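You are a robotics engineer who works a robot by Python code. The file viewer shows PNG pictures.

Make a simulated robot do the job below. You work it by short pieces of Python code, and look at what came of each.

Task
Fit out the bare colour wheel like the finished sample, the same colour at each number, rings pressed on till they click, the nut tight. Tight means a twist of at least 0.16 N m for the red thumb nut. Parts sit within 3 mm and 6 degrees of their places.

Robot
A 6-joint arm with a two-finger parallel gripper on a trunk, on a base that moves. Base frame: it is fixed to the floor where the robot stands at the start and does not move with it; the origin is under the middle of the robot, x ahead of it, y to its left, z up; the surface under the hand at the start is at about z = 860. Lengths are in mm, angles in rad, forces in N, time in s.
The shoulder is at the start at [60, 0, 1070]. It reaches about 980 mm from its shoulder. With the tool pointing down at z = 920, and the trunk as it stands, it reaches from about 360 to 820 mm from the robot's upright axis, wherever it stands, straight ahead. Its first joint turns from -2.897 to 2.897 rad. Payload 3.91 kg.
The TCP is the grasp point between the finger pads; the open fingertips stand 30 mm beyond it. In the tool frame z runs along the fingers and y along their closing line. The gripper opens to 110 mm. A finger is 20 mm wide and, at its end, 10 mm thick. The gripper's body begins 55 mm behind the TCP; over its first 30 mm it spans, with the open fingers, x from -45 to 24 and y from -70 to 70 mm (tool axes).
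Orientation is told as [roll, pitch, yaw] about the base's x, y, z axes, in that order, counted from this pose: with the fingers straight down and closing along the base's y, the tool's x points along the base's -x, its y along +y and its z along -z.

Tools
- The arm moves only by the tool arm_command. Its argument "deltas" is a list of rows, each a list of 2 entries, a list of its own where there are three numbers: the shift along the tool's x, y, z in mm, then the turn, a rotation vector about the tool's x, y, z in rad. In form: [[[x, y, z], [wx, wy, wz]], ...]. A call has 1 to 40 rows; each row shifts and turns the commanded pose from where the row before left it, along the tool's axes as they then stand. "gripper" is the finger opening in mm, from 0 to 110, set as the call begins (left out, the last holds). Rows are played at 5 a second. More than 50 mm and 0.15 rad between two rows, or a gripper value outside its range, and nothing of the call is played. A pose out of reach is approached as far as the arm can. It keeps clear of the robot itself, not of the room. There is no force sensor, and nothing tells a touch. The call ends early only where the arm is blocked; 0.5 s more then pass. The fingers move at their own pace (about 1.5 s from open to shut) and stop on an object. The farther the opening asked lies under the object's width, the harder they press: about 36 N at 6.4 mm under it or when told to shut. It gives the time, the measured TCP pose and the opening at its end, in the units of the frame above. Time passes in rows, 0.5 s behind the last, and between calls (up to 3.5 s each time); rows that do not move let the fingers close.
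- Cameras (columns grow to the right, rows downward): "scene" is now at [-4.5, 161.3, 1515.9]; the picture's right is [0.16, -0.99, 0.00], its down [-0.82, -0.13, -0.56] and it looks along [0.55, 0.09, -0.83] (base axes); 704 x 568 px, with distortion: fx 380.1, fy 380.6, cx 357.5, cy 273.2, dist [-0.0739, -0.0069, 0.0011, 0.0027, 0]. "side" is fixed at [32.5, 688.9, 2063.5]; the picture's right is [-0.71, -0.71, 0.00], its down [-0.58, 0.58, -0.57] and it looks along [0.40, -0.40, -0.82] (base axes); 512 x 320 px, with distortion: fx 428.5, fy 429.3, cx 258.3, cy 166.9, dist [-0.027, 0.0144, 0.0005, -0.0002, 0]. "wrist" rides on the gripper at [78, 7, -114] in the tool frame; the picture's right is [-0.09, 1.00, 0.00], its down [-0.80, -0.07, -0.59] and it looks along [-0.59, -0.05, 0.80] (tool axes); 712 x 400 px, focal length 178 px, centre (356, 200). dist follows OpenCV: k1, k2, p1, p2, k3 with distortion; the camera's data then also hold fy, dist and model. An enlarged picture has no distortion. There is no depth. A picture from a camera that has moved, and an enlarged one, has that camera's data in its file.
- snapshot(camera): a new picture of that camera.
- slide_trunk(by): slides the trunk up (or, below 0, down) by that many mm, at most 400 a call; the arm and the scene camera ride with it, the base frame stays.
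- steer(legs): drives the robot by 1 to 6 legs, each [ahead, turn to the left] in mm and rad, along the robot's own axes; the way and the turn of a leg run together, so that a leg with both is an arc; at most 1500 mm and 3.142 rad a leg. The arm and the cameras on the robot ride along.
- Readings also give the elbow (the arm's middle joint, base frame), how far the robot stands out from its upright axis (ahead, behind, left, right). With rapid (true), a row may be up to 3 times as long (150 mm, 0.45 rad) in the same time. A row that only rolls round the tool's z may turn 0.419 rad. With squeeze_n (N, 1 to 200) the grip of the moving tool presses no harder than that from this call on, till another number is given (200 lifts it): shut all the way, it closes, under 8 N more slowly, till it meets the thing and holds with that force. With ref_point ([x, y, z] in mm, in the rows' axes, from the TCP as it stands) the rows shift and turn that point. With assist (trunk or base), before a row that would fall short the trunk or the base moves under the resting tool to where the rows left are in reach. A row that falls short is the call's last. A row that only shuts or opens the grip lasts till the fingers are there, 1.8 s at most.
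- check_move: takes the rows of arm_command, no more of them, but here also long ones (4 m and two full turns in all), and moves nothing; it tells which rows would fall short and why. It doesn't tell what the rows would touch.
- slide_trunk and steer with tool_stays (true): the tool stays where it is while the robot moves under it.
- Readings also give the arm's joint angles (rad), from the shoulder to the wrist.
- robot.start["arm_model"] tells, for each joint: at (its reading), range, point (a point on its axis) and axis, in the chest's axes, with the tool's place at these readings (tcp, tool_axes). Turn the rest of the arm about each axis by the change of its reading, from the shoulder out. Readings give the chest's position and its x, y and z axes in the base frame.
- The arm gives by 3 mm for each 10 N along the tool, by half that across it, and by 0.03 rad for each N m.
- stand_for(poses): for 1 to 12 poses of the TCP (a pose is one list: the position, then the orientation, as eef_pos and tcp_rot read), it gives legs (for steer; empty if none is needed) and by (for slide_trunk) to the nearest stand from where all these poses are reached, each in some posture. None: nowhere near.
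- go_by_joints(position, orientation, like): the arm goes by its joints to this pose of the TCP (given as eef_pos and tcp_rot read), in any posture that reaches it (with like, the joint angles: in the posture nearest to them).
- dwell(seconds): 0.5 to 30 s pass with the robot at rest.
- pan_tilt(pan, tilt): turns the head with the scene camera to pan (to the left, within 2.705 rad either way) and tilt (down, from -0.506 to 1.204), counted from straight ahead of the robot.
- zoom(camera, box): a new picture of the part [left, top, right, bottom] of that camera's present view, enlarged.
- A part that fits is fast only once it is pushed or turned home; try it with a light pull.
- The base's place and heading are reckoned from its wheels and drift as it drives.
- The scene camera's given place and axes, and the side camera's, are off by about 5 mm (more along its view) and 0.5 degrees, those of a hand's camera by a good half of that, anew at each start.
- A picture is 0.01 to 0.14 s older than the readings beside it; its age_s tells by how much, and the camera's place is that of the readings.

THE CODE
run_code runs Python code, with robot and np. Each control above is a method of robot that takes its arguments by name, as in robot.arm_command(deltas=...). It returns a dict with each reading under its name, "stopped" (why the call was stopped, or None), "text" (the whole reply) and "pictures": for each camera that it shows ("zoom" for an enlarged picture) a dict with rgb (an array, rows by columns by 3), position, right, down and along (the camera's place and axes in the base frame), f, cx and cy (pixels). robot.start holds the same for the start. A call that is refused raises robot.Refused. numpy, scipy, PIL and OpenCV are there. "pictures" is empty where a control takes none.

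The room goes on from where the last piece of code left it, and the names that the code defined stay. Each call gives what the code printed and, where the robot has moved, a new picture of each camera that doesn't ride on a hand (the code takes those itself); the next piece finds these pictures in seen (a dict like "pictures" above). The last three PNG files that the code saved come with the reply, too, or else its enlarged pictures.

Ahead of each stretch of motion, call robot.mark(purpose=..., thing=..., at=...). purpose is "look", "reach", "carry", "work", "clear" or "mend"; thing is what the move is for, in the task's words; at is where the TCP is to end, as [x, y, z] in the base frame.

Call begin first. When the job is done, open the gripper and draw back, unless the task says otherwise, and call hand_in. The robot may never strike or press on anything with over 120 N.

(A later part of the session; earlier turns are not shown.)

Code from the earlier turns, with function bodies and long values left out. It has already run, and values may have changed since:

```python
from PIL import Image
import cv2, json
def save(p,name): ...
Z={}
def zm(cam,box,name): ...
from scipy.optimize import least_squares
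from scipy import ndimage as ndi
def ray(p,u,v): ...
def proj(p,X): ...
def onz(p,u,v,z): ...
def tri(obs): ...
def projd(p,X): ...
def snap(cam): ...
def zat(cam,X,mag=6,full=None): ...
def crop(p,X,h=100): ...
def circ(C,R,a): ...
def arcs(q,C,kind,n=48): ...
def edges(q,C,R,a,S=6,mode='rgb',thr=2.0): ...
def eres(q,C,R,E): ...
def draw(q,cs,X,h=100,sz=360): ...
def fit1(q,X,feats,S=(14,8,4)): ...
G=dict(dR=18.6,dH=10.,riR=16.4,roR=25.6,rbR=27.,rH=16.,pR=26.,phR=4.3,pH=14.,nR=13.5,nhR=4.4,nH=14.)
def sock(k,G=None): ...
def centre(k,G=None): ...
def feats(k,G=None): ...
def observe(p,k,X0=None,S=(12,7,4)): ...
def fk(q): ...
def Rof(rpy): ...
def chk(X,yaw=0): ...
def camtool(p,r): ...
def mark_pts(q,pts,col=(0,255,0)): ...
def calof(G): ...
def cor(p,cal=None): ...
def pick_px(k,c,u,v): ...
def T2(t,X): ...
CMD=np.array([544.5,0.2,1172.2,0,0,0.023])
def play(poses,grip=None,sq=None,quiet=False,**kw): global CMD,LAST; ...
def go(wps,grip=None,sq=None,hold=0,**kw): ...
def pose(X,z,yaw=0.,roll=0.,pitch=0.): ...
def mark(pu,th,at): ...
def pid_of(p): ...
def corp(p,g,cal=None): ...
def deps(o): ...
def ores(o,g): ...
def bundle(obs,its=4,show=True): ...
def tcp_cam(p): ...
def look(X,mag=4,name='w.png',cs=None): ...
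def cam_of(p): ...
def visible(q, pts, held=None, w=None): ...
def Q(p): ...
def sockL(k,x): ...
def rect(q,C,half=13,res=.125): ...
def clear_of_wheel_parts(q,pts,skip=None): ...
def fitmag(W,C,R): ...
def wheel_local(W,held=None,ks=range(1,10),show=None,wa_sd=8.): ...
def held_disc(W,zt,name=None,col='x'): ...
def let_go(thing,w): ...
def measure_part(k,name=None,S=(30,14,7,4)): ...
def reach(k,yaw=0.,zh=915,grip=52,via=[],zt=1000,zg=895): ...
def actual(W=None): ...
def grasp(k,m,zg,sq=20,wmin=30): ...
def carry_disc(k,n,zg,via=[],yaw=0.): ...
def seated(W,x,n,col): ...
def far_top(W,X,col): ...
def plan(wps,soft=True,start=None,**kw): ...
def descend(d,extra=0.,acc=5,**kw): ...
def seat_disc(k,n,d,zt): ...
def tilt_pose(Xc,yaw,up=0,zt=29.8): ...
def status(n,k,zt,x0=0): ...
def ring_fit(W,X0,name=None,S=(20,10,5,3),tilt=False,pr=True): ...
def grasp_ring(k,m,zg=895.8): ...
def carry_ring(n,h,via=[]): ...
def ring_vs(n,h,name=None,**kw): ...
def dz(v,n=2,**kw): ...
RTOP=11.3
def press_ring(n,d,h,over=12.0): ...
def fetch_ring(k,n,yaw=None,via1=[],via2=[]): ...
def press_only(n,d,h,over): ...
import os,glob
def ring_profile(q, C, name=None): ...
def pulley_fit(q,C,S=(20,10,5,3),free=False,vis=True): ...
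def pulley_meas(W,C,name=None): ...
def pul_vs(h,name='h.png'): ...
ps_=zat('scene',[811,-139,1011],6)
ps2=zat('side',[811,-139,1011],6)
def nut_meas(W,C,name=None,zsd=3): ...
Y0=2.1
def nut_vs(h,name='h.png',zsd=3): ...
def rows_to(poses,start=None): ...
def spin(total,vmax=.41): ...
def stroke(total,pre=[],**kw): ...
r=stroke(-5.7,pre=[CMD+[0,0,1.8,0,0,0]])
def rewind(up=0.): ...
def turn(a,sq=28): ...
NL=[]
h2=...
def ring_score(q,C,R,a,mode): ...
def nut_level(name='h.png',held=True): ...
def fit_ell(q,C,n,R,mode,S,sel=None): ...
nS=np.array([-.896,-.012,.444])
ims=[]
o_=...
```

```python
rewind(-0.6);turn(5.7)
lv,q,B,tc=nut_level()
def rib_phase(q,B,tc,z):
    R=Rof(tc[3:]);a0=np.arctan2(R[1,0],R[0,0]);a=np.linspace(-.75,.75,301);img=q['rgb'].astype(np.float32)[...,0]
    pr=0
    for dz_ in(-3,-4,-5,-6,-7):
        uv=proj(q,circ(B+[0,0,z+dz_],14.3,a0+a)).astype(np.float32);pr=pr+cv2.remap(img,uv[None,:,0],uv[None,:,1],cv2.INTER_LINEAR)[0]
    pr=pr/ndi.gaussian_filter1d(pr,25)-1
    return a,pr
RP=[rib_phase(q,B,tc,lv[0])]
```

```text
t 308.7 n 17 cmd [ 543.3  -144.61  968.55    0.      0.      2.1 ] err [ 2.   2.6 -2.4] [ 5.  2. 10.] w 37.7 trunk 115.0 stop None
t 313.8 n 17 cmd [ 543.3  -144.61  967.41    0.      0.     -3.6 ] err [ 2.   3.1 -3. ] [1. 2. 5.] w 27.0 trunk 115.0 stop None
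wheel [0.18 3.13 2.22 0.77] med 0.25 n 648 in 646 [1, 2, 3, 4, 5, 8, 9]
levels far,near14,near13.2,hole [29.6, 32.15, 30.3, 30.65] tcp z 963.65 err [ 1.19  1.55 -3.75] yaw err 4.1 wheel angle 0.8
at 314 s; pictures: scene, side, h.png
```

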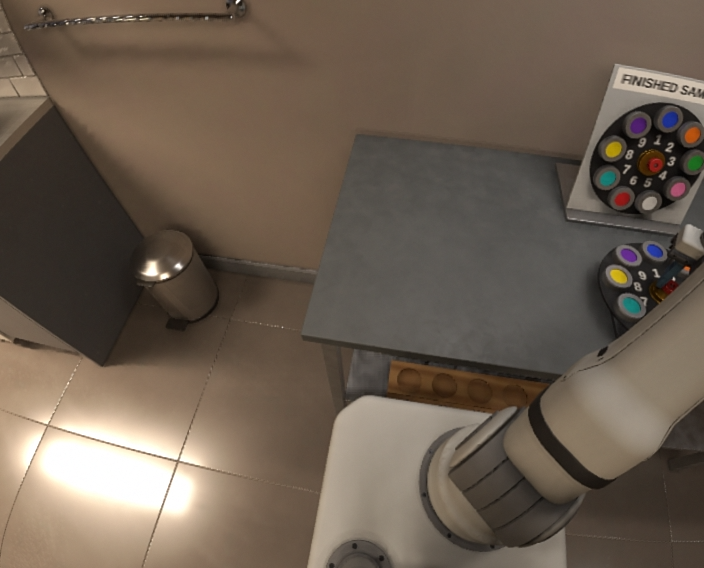

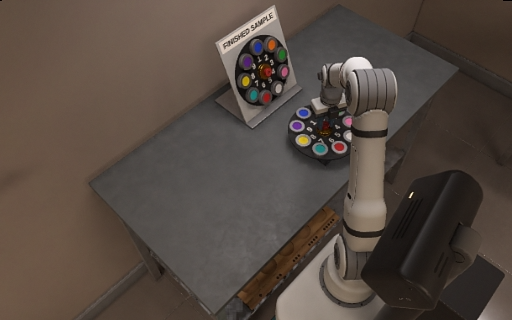

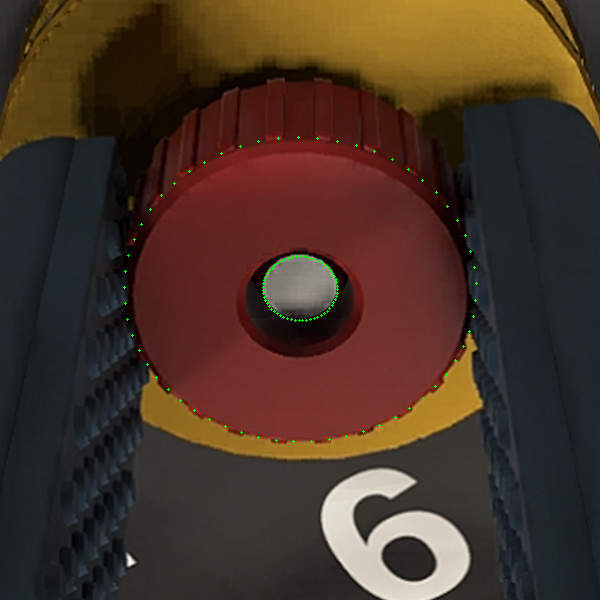

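```python
rewind(0.6)
mark('work','red thumb nut (tighten)',CMD)
play([CMD.copy()],grip=0,sq=28)
def ribs(rp):
    a,pr=rp;best=max(((abs((pr*np.exp(-1j*n*a)*np.hanning(len(a))).sum()),n) for n in range(16,34)))
    return best[1],np.angle((pr*np.exp(-1j*24*a)*np.hanning(len(a))).sum())/24
def shift(r0,r1):
    a,p0=r0;_,p1=r1;s=np.arange(-30,31);c=[np.corrcoef(p0[40:-40],p1[40+i:len(a)-40+i])[0,1] for i in s];i=int(np.argmax(c));return round(s[i]*(a[1]-a[0]),3),round(c[i],2)
lv,q,B,tc=nut_level('a.png');RP=[rib_phase(q,B,tc,lv[0])];print(ribs(RP[0]))
stroke(-2.75,pre=[CMD+[0,0,-.6,0,0,0]],) 
lv,q,B,tc=nut_level('b.png');RP.append(rib_phase(q,B,tc,lv[0]));print(ribs(RP[-1]),shift(RP[-2],RP[-1]))
Image.fromarray(np.hstack([np.array(Image.open(n)) for n in('a.png','b.png')])).save('m.png');os.remove('a.png');os.remove('b.png')
```

```text
t 318.2 n 17 cmd [ 543.3  -144.61  968.01    0.      0.      2.1 ] err [ 3.3  2.3 -2.9] [ 1. -2.  3.] w 37.9 trunk 115.0 stop None
t 319.8 n 1 cmd [ 543.3  -144.61  968.01    0.      0.      2.1 ] err [ 2.9  2.6 -2.5] [ 2. -3.  7.] w 26.8 trunk 115.0 stop None
wheel [ 1.76  3.54  1.15 -0.03] med 0.01 n 622 in 620 [1, 2, 3, 4, 5, 9]
levels far,near14,near13.2,hole [29.55, 29.8, 30.35, 30.65] tcp z 965.18 err [ 1.19  1.48 -2.83] yaw err 6.1 wheel angle -0.0
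(28, np.float64(0.09450015537879349))
t 322.1 n 9 cmd [ 543.3  -144.61  967.41    0.      0.     -0.65] err [ 1.2  3.  -2.4] [ 2. -1.  3.] w 26.2 trunk 115.0 stop None
wheel [0.34 1.86 1.   0.34] med 0.25 n 613 in 592 [4, 5, 6, 7, 8, 9]
levels far,near14,near13.2,hole [29.2, 29.4, 29.95, 28.3] tcp z 964.65 err [ 1.53  1.16 -2.76] yaw err 3.7 wheel angle 0.3
(28, np.float64(-0.06780647565235247)) (np.float64(-0.09), np.float64(0.71))
at 322 s; pictures: scene, side, m.png
```

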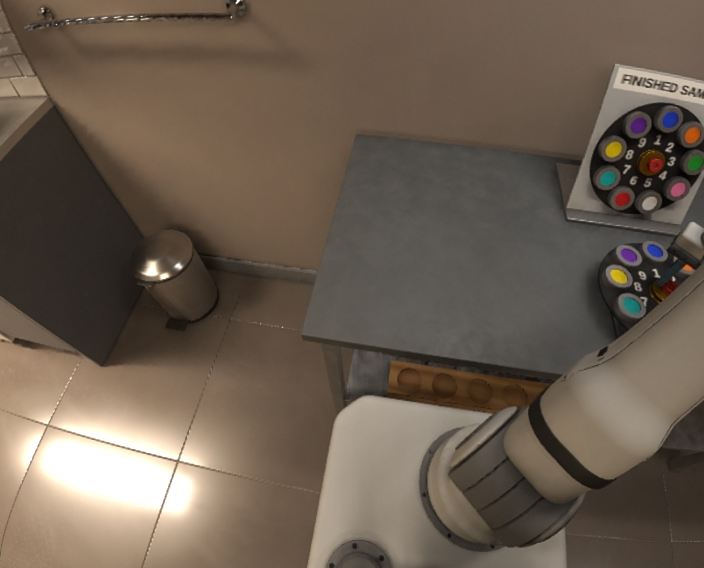

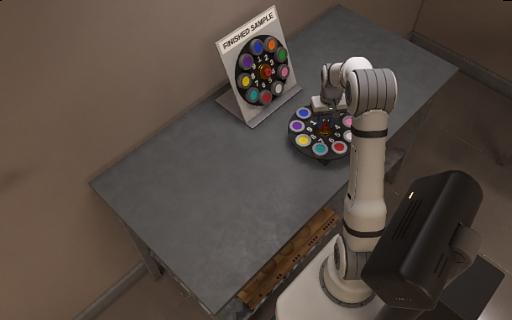

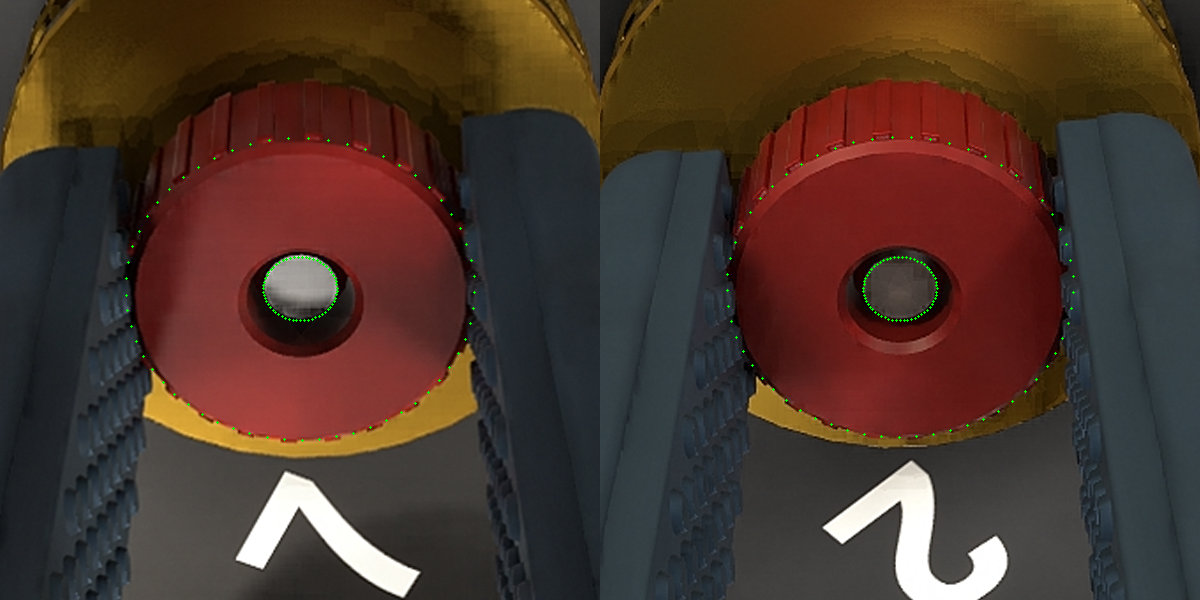

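```python
def nut_angle(q,B,tc,z):
    # rib phase in the wheel's frame, from the rib bumps on the far silhouette and the near wall
    a,pr=rib_phase(q,B,tc,z);R=Rof(tc[3:]);return a+np.arctan2(R[1,0],R[0,0]),pr
def dang(r0,r1):
    s=np.arange(-.11,.11,.002);a=r1[0][50:-50];p=r1[1][50:-50]
    c=[np.corrcoef(p,np.interp(a-d_,r0[0],r0[1]))[0,1] for d_ in s];i=int(np.argmax(c));return round(s[i],3),round(c[i],2)
N0=nut_angle(q,B,tc,29.2)
for i,a_ in enumerate((-.015,-.015)):
    play([CMD+[0,0,0,0,0,a_]],**(dict(grip=0,sq=200) if i==0 else {}))
    lv,q,B,tc=nut_level('h.png');print('nut turned',dang(N0,nut_angle(q,B,tc,29.2)))
```

```text
t 322.8 n 1 cmd [ 543.3  -144.61  967.41    0.      0.     -0.66] err [ 1.3  3.  -2.4] [0. 0. 5.] w 25.8 trunk 115.0 stop None
wheel [0.67 0.81 2.2  1.85] med 0.25 n 614 in 605 [4, 5, 6, 7, 8, 9]
levels far,near14,near13.2,hole [29.2, 29.45, 29.9, 28.3] tcp z 964.67 err [ 1.62  1.22 -2.73] yaw err 7.9 wheel angle 1.9
nut turned (np.float64(-0.002), np.float64(0.94))
t 323.3 n 1 cmd [ 543.3  -144.61  967.41    0.      0.     -0.68] err [ 1.3  2.9 -2.4] [0. 0. 7.] w 25.8 trunk 115.0 stop None
wheel [ 0.42 -0.03  1.33 -2.08] med 0.25 n 612 in 606 [4, 5, 6, 7, 8, 9]
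levels far,near14,near13.2,hole [29.25, 29.4, 29.9, 28.25] tcp z 964.67 err [ 1.73  1.24 -2.74] yaw err 11.4 wheel angle -2.1
nut turned (np.float64(-0.008), np.float64(0.94))
at 323 s; pictures: scene, side, h.png
```

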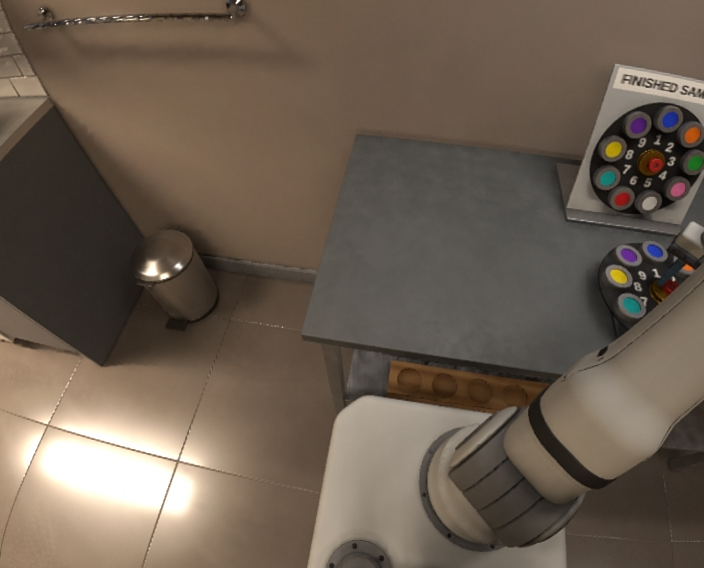

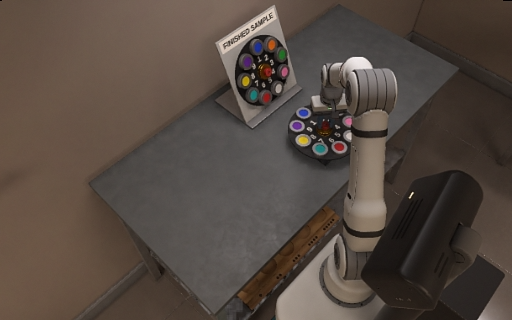

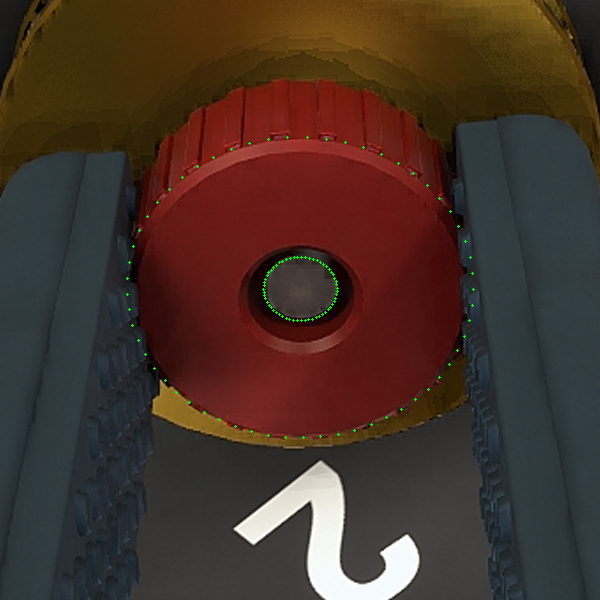

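```python
play([CMD+[0,0,0,0,0,-.035*i] for i in(1,2,3)])
lv,q,B,tc=nut_level('h.png');print('nut turned',dang(N0,nut_angle(q,B,tc,29.2)))
```

```text
t 324.1 n 3 cmd [ 543.3  -144.61  967.41    0.      0.     -0.78] err [ 1.5  2.7 -2.4] [-1. -1. 20.] w 25.3 trunk 115.0 stop None
wheel [-0.69  0.56  1.06 -1.14] med 0.25 n 636 in 633 [1, 4, 5, 6, 7, 8, 9]
levels far,near14,near13.2,hole [29.1, 29.5, 29.9, 28.3] tcp z 964.6 err [ 1.84  0.95 -2.8 ] yaw err 21.8 wheel angle -1.1
nut turned (np.float64(-0.004), np.float64(0.69))
at 324 s; pictures: scene, side, h.png
```

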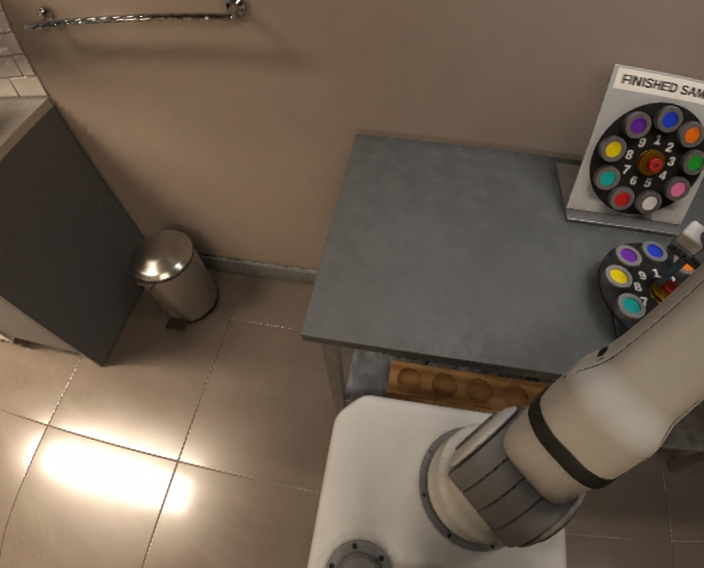

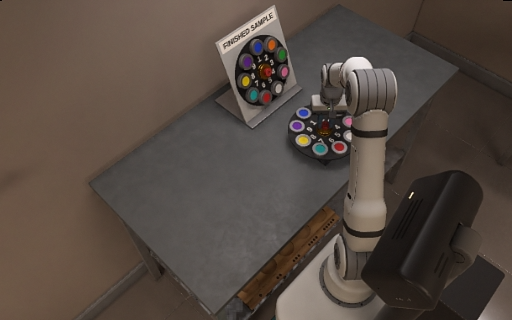

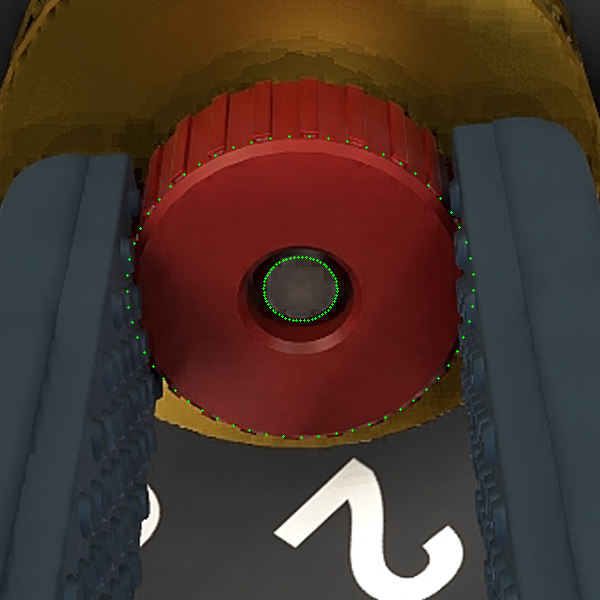

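```python
let_go('red thumb nut',46)
lv,q,B,tc=nut_level('h.png');print('nut turned',dang(N0,nut_angle(q,B,tc,29.2)))
end=pose([590,20],1110,-.6)
mark('clear','finished colour wheel',end)
go([pose(CMD,1060,CMD[5]),end],grip=80,blend=60)
W=snap('wrist');A0=np.array([G['wx'],G['wy'],G['wz']])
save(zat('wrist',A0,2.2,W),'a.png');save(zat('side',A0+[130,0,40],3),'b.png')
```

```text
t 324.9 n 1 cmd [ 543.3  -144.61  967.41    0.      0.     -0.78] err [ 1.6  2.7 -2.7] [0. 0. 2.] w 46.1 trunk 115.0 stop None
wheel [ 0.29  1.5   1.23 -1.76] med 0.25 n 603 in 601 [4, 5, 6, 7, 8, 9]
levels far,near14,near13.2,hole [29.15, 29.5, 27.55, 28.3] tcp z 964.35 err [ 1.99  0.92 -3.05] yaw err 1.6 wheel angle -1.8
nut turned (np.float64(-0.006), np.float64(0.77))
t 327.4 n 11 cmd [ 590.    20.  1110.     0.     0.    -0.6] err [ 2.5  3.3 -3. ] [-3.  1. -1.] w 80.2 trunk 115.0 stop None
at 327 s; pictures: scene, side, h.png, a.png, b.png
```

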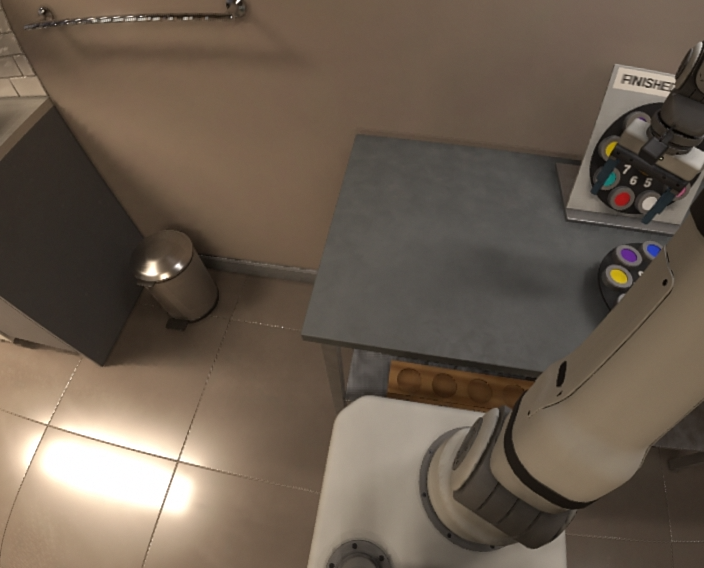

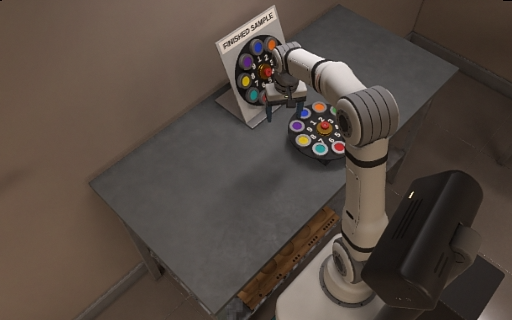

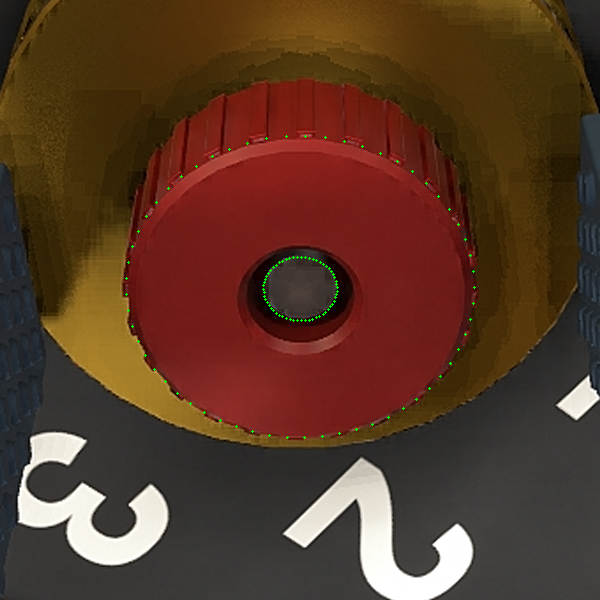

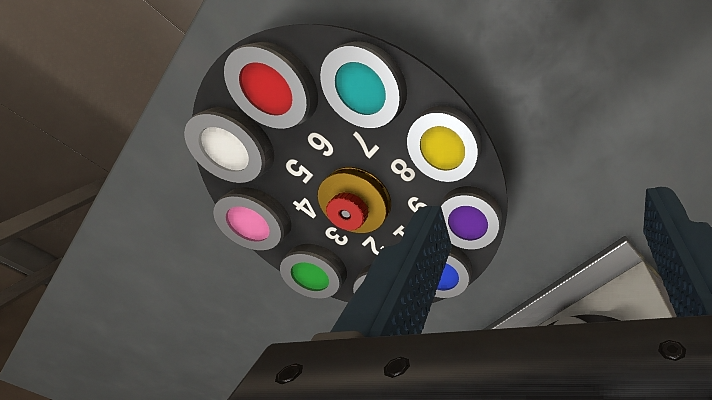

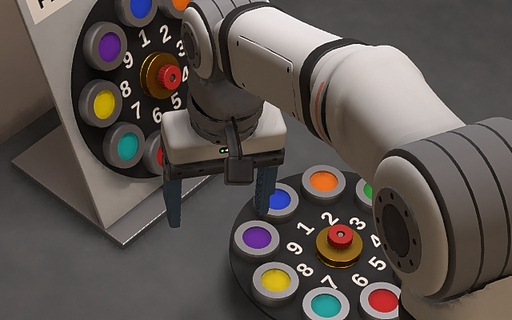

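```python
x=wheel_local(W)
for k in (3,4,5,6,7,8,9):
    Xr,_=ring_fit(W,sockL(k,x)+[0,0,RTOP],S=(5,3,3),tilt=True,pr=False);print(k,Xr-sockL(k,x))
Fs=snap('side')
for k in (1,2):
    o=fit1(cor(zat('side',centre(k)+[0,0,RTOP],6,Fs)),centre(k)+[0,0,RTOP],[(0,G['riR'],'near','rgb'),(0,G['roR'],'all','down')],S=(6,3));print(k,o[0]-centre(k),o[1:])
r=robot.zoom(camera='side',box=[225,25,305,115]);n_=r['pictures']['zoom']['rgb'];o_=Z['s3']['rgb']
g=lambda a:cv2.cvtColor(a,cv2.COLOR_RGB2GRAY).astype(np.float32)[0:300,60:200]
print('sample shift px',cv2.phaseCorrelate(g(o_),g(n_)))
```

```text
Traceback (most recent call last):
  File "code95", line 2, in <module>
    x=wheel_local(W)
  File "code30", line 40, in wheel_local
    r=least_squares(f,x,loss='cauchy',f_scale=max(.7,S/6));x=r.x
  File "code30", line 39, in f
    def f(x): return np.r_[np.concatenate([eres(q,sockL(k,x)+[0,0,dz],R,E) for k,q,dz,R,E in Es]),x[2]/.5,x[3]/wa_sd]
                           ~~~~~~~~~~~~~~^^^^^^^^^^^^^^^^^^^^^^^^^^^^^^^^^^^^^^^^^^^^^^^^^^^^^^^^
ValueError: need at least one array to concatenate
at 327 s; pictures: none, as the robot has not moved
```

```python
ks=(3,4,5,6,7,8,9);Xs=[]
for k in ks:
    C=centre(k)+[0,0,RTOP+1.2];q=Q(zat('wrist',C,6,W));X=C+[.5,1.5,0]
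    for s in(10,5,3):
        Es=[]
        for R,kd,md in((G['riR'],'near','rgb'),(G['roR'],'all','down')):
            a=arcs(q,X,kd,96);a=a[visible(q,circ(X,R,a))];Es.append((R,edges(q,X,R,a,s,md)))
        r=least_squares(lambda x:np.concatenate([eres(q,np.r_[x,X[2]],R,E) for R,E in Es]),X[:2],loss='soft_l1');X[:2]=r.x
    Xs.append(X-C);print(k,(X-C)[:2],round(np.median(abs(r.fun)),2))
print('spread',np.ptp(Xs,axis=0))
Fs=snap('side')
for k in (1,2,8,9):
    o=fit1(cor(zat('side',centre(k)+[0,0,RTOP],6,Fs)),centre(k)+[0,0,RTOP],[(0,G['riR'],'near','rgb'),(0,G['roR'],'all','down')],S=(6,3));print(k,o[0]-centre(k),o[1:])
r=robot.zoom(camera='side',box=[225,25,305,115]);n_=r['pictures']['zoom']['rgb'];o_=Z['s3']['rgb']
g=lambda a:cv2.cvtColor(a,cv2.COLOR_RGB2GRAY).astype(np.float32)[0:300,60:200]
print('sample shift px',cv2.phaseCorrelate(g(o_),g(n_)))
Image.fromarray(np.hstack([o_,n_])).save('m.png')
```

```text
3 [0.45 1.96] 0.25
4 [0.63 2.03] 0.25
5 [0.73 1.86] 0.25
6 [0.64 1.62] 0.25
7 [0.5  1.48] 0.24
8 [0.35 1.49] 0.02
9 [0.28 1.52] 0.01
spread [0.44 0.54 0.  ]
1 [ 0.21 -0.53 11.3 ] (np.float64(0.10926181799003601), 54)
2 [ 0.27 -0.34 11.3 ] (np.float64(0.003909504670010255), 72)
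8 [ 0.31 -0.41 11.3 ] (np.float64(0.020716054017192516), 72)
9 [ 0.17 -0.32 11.3 ] (np.float64(0.012617636659631577), 72)
sample shift px ((0.009537163042097063, -0.014446418604933342), 0.9860923950981211)
at 327 s; pictures: m.png
```

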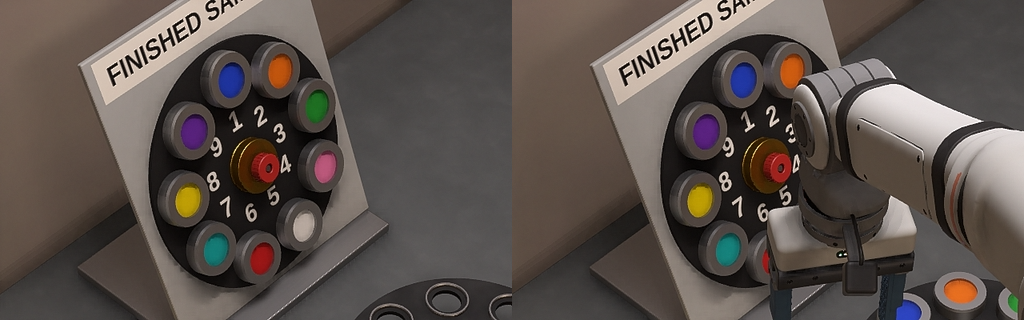

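Request:
hand_in()

```text
Handed in.
```

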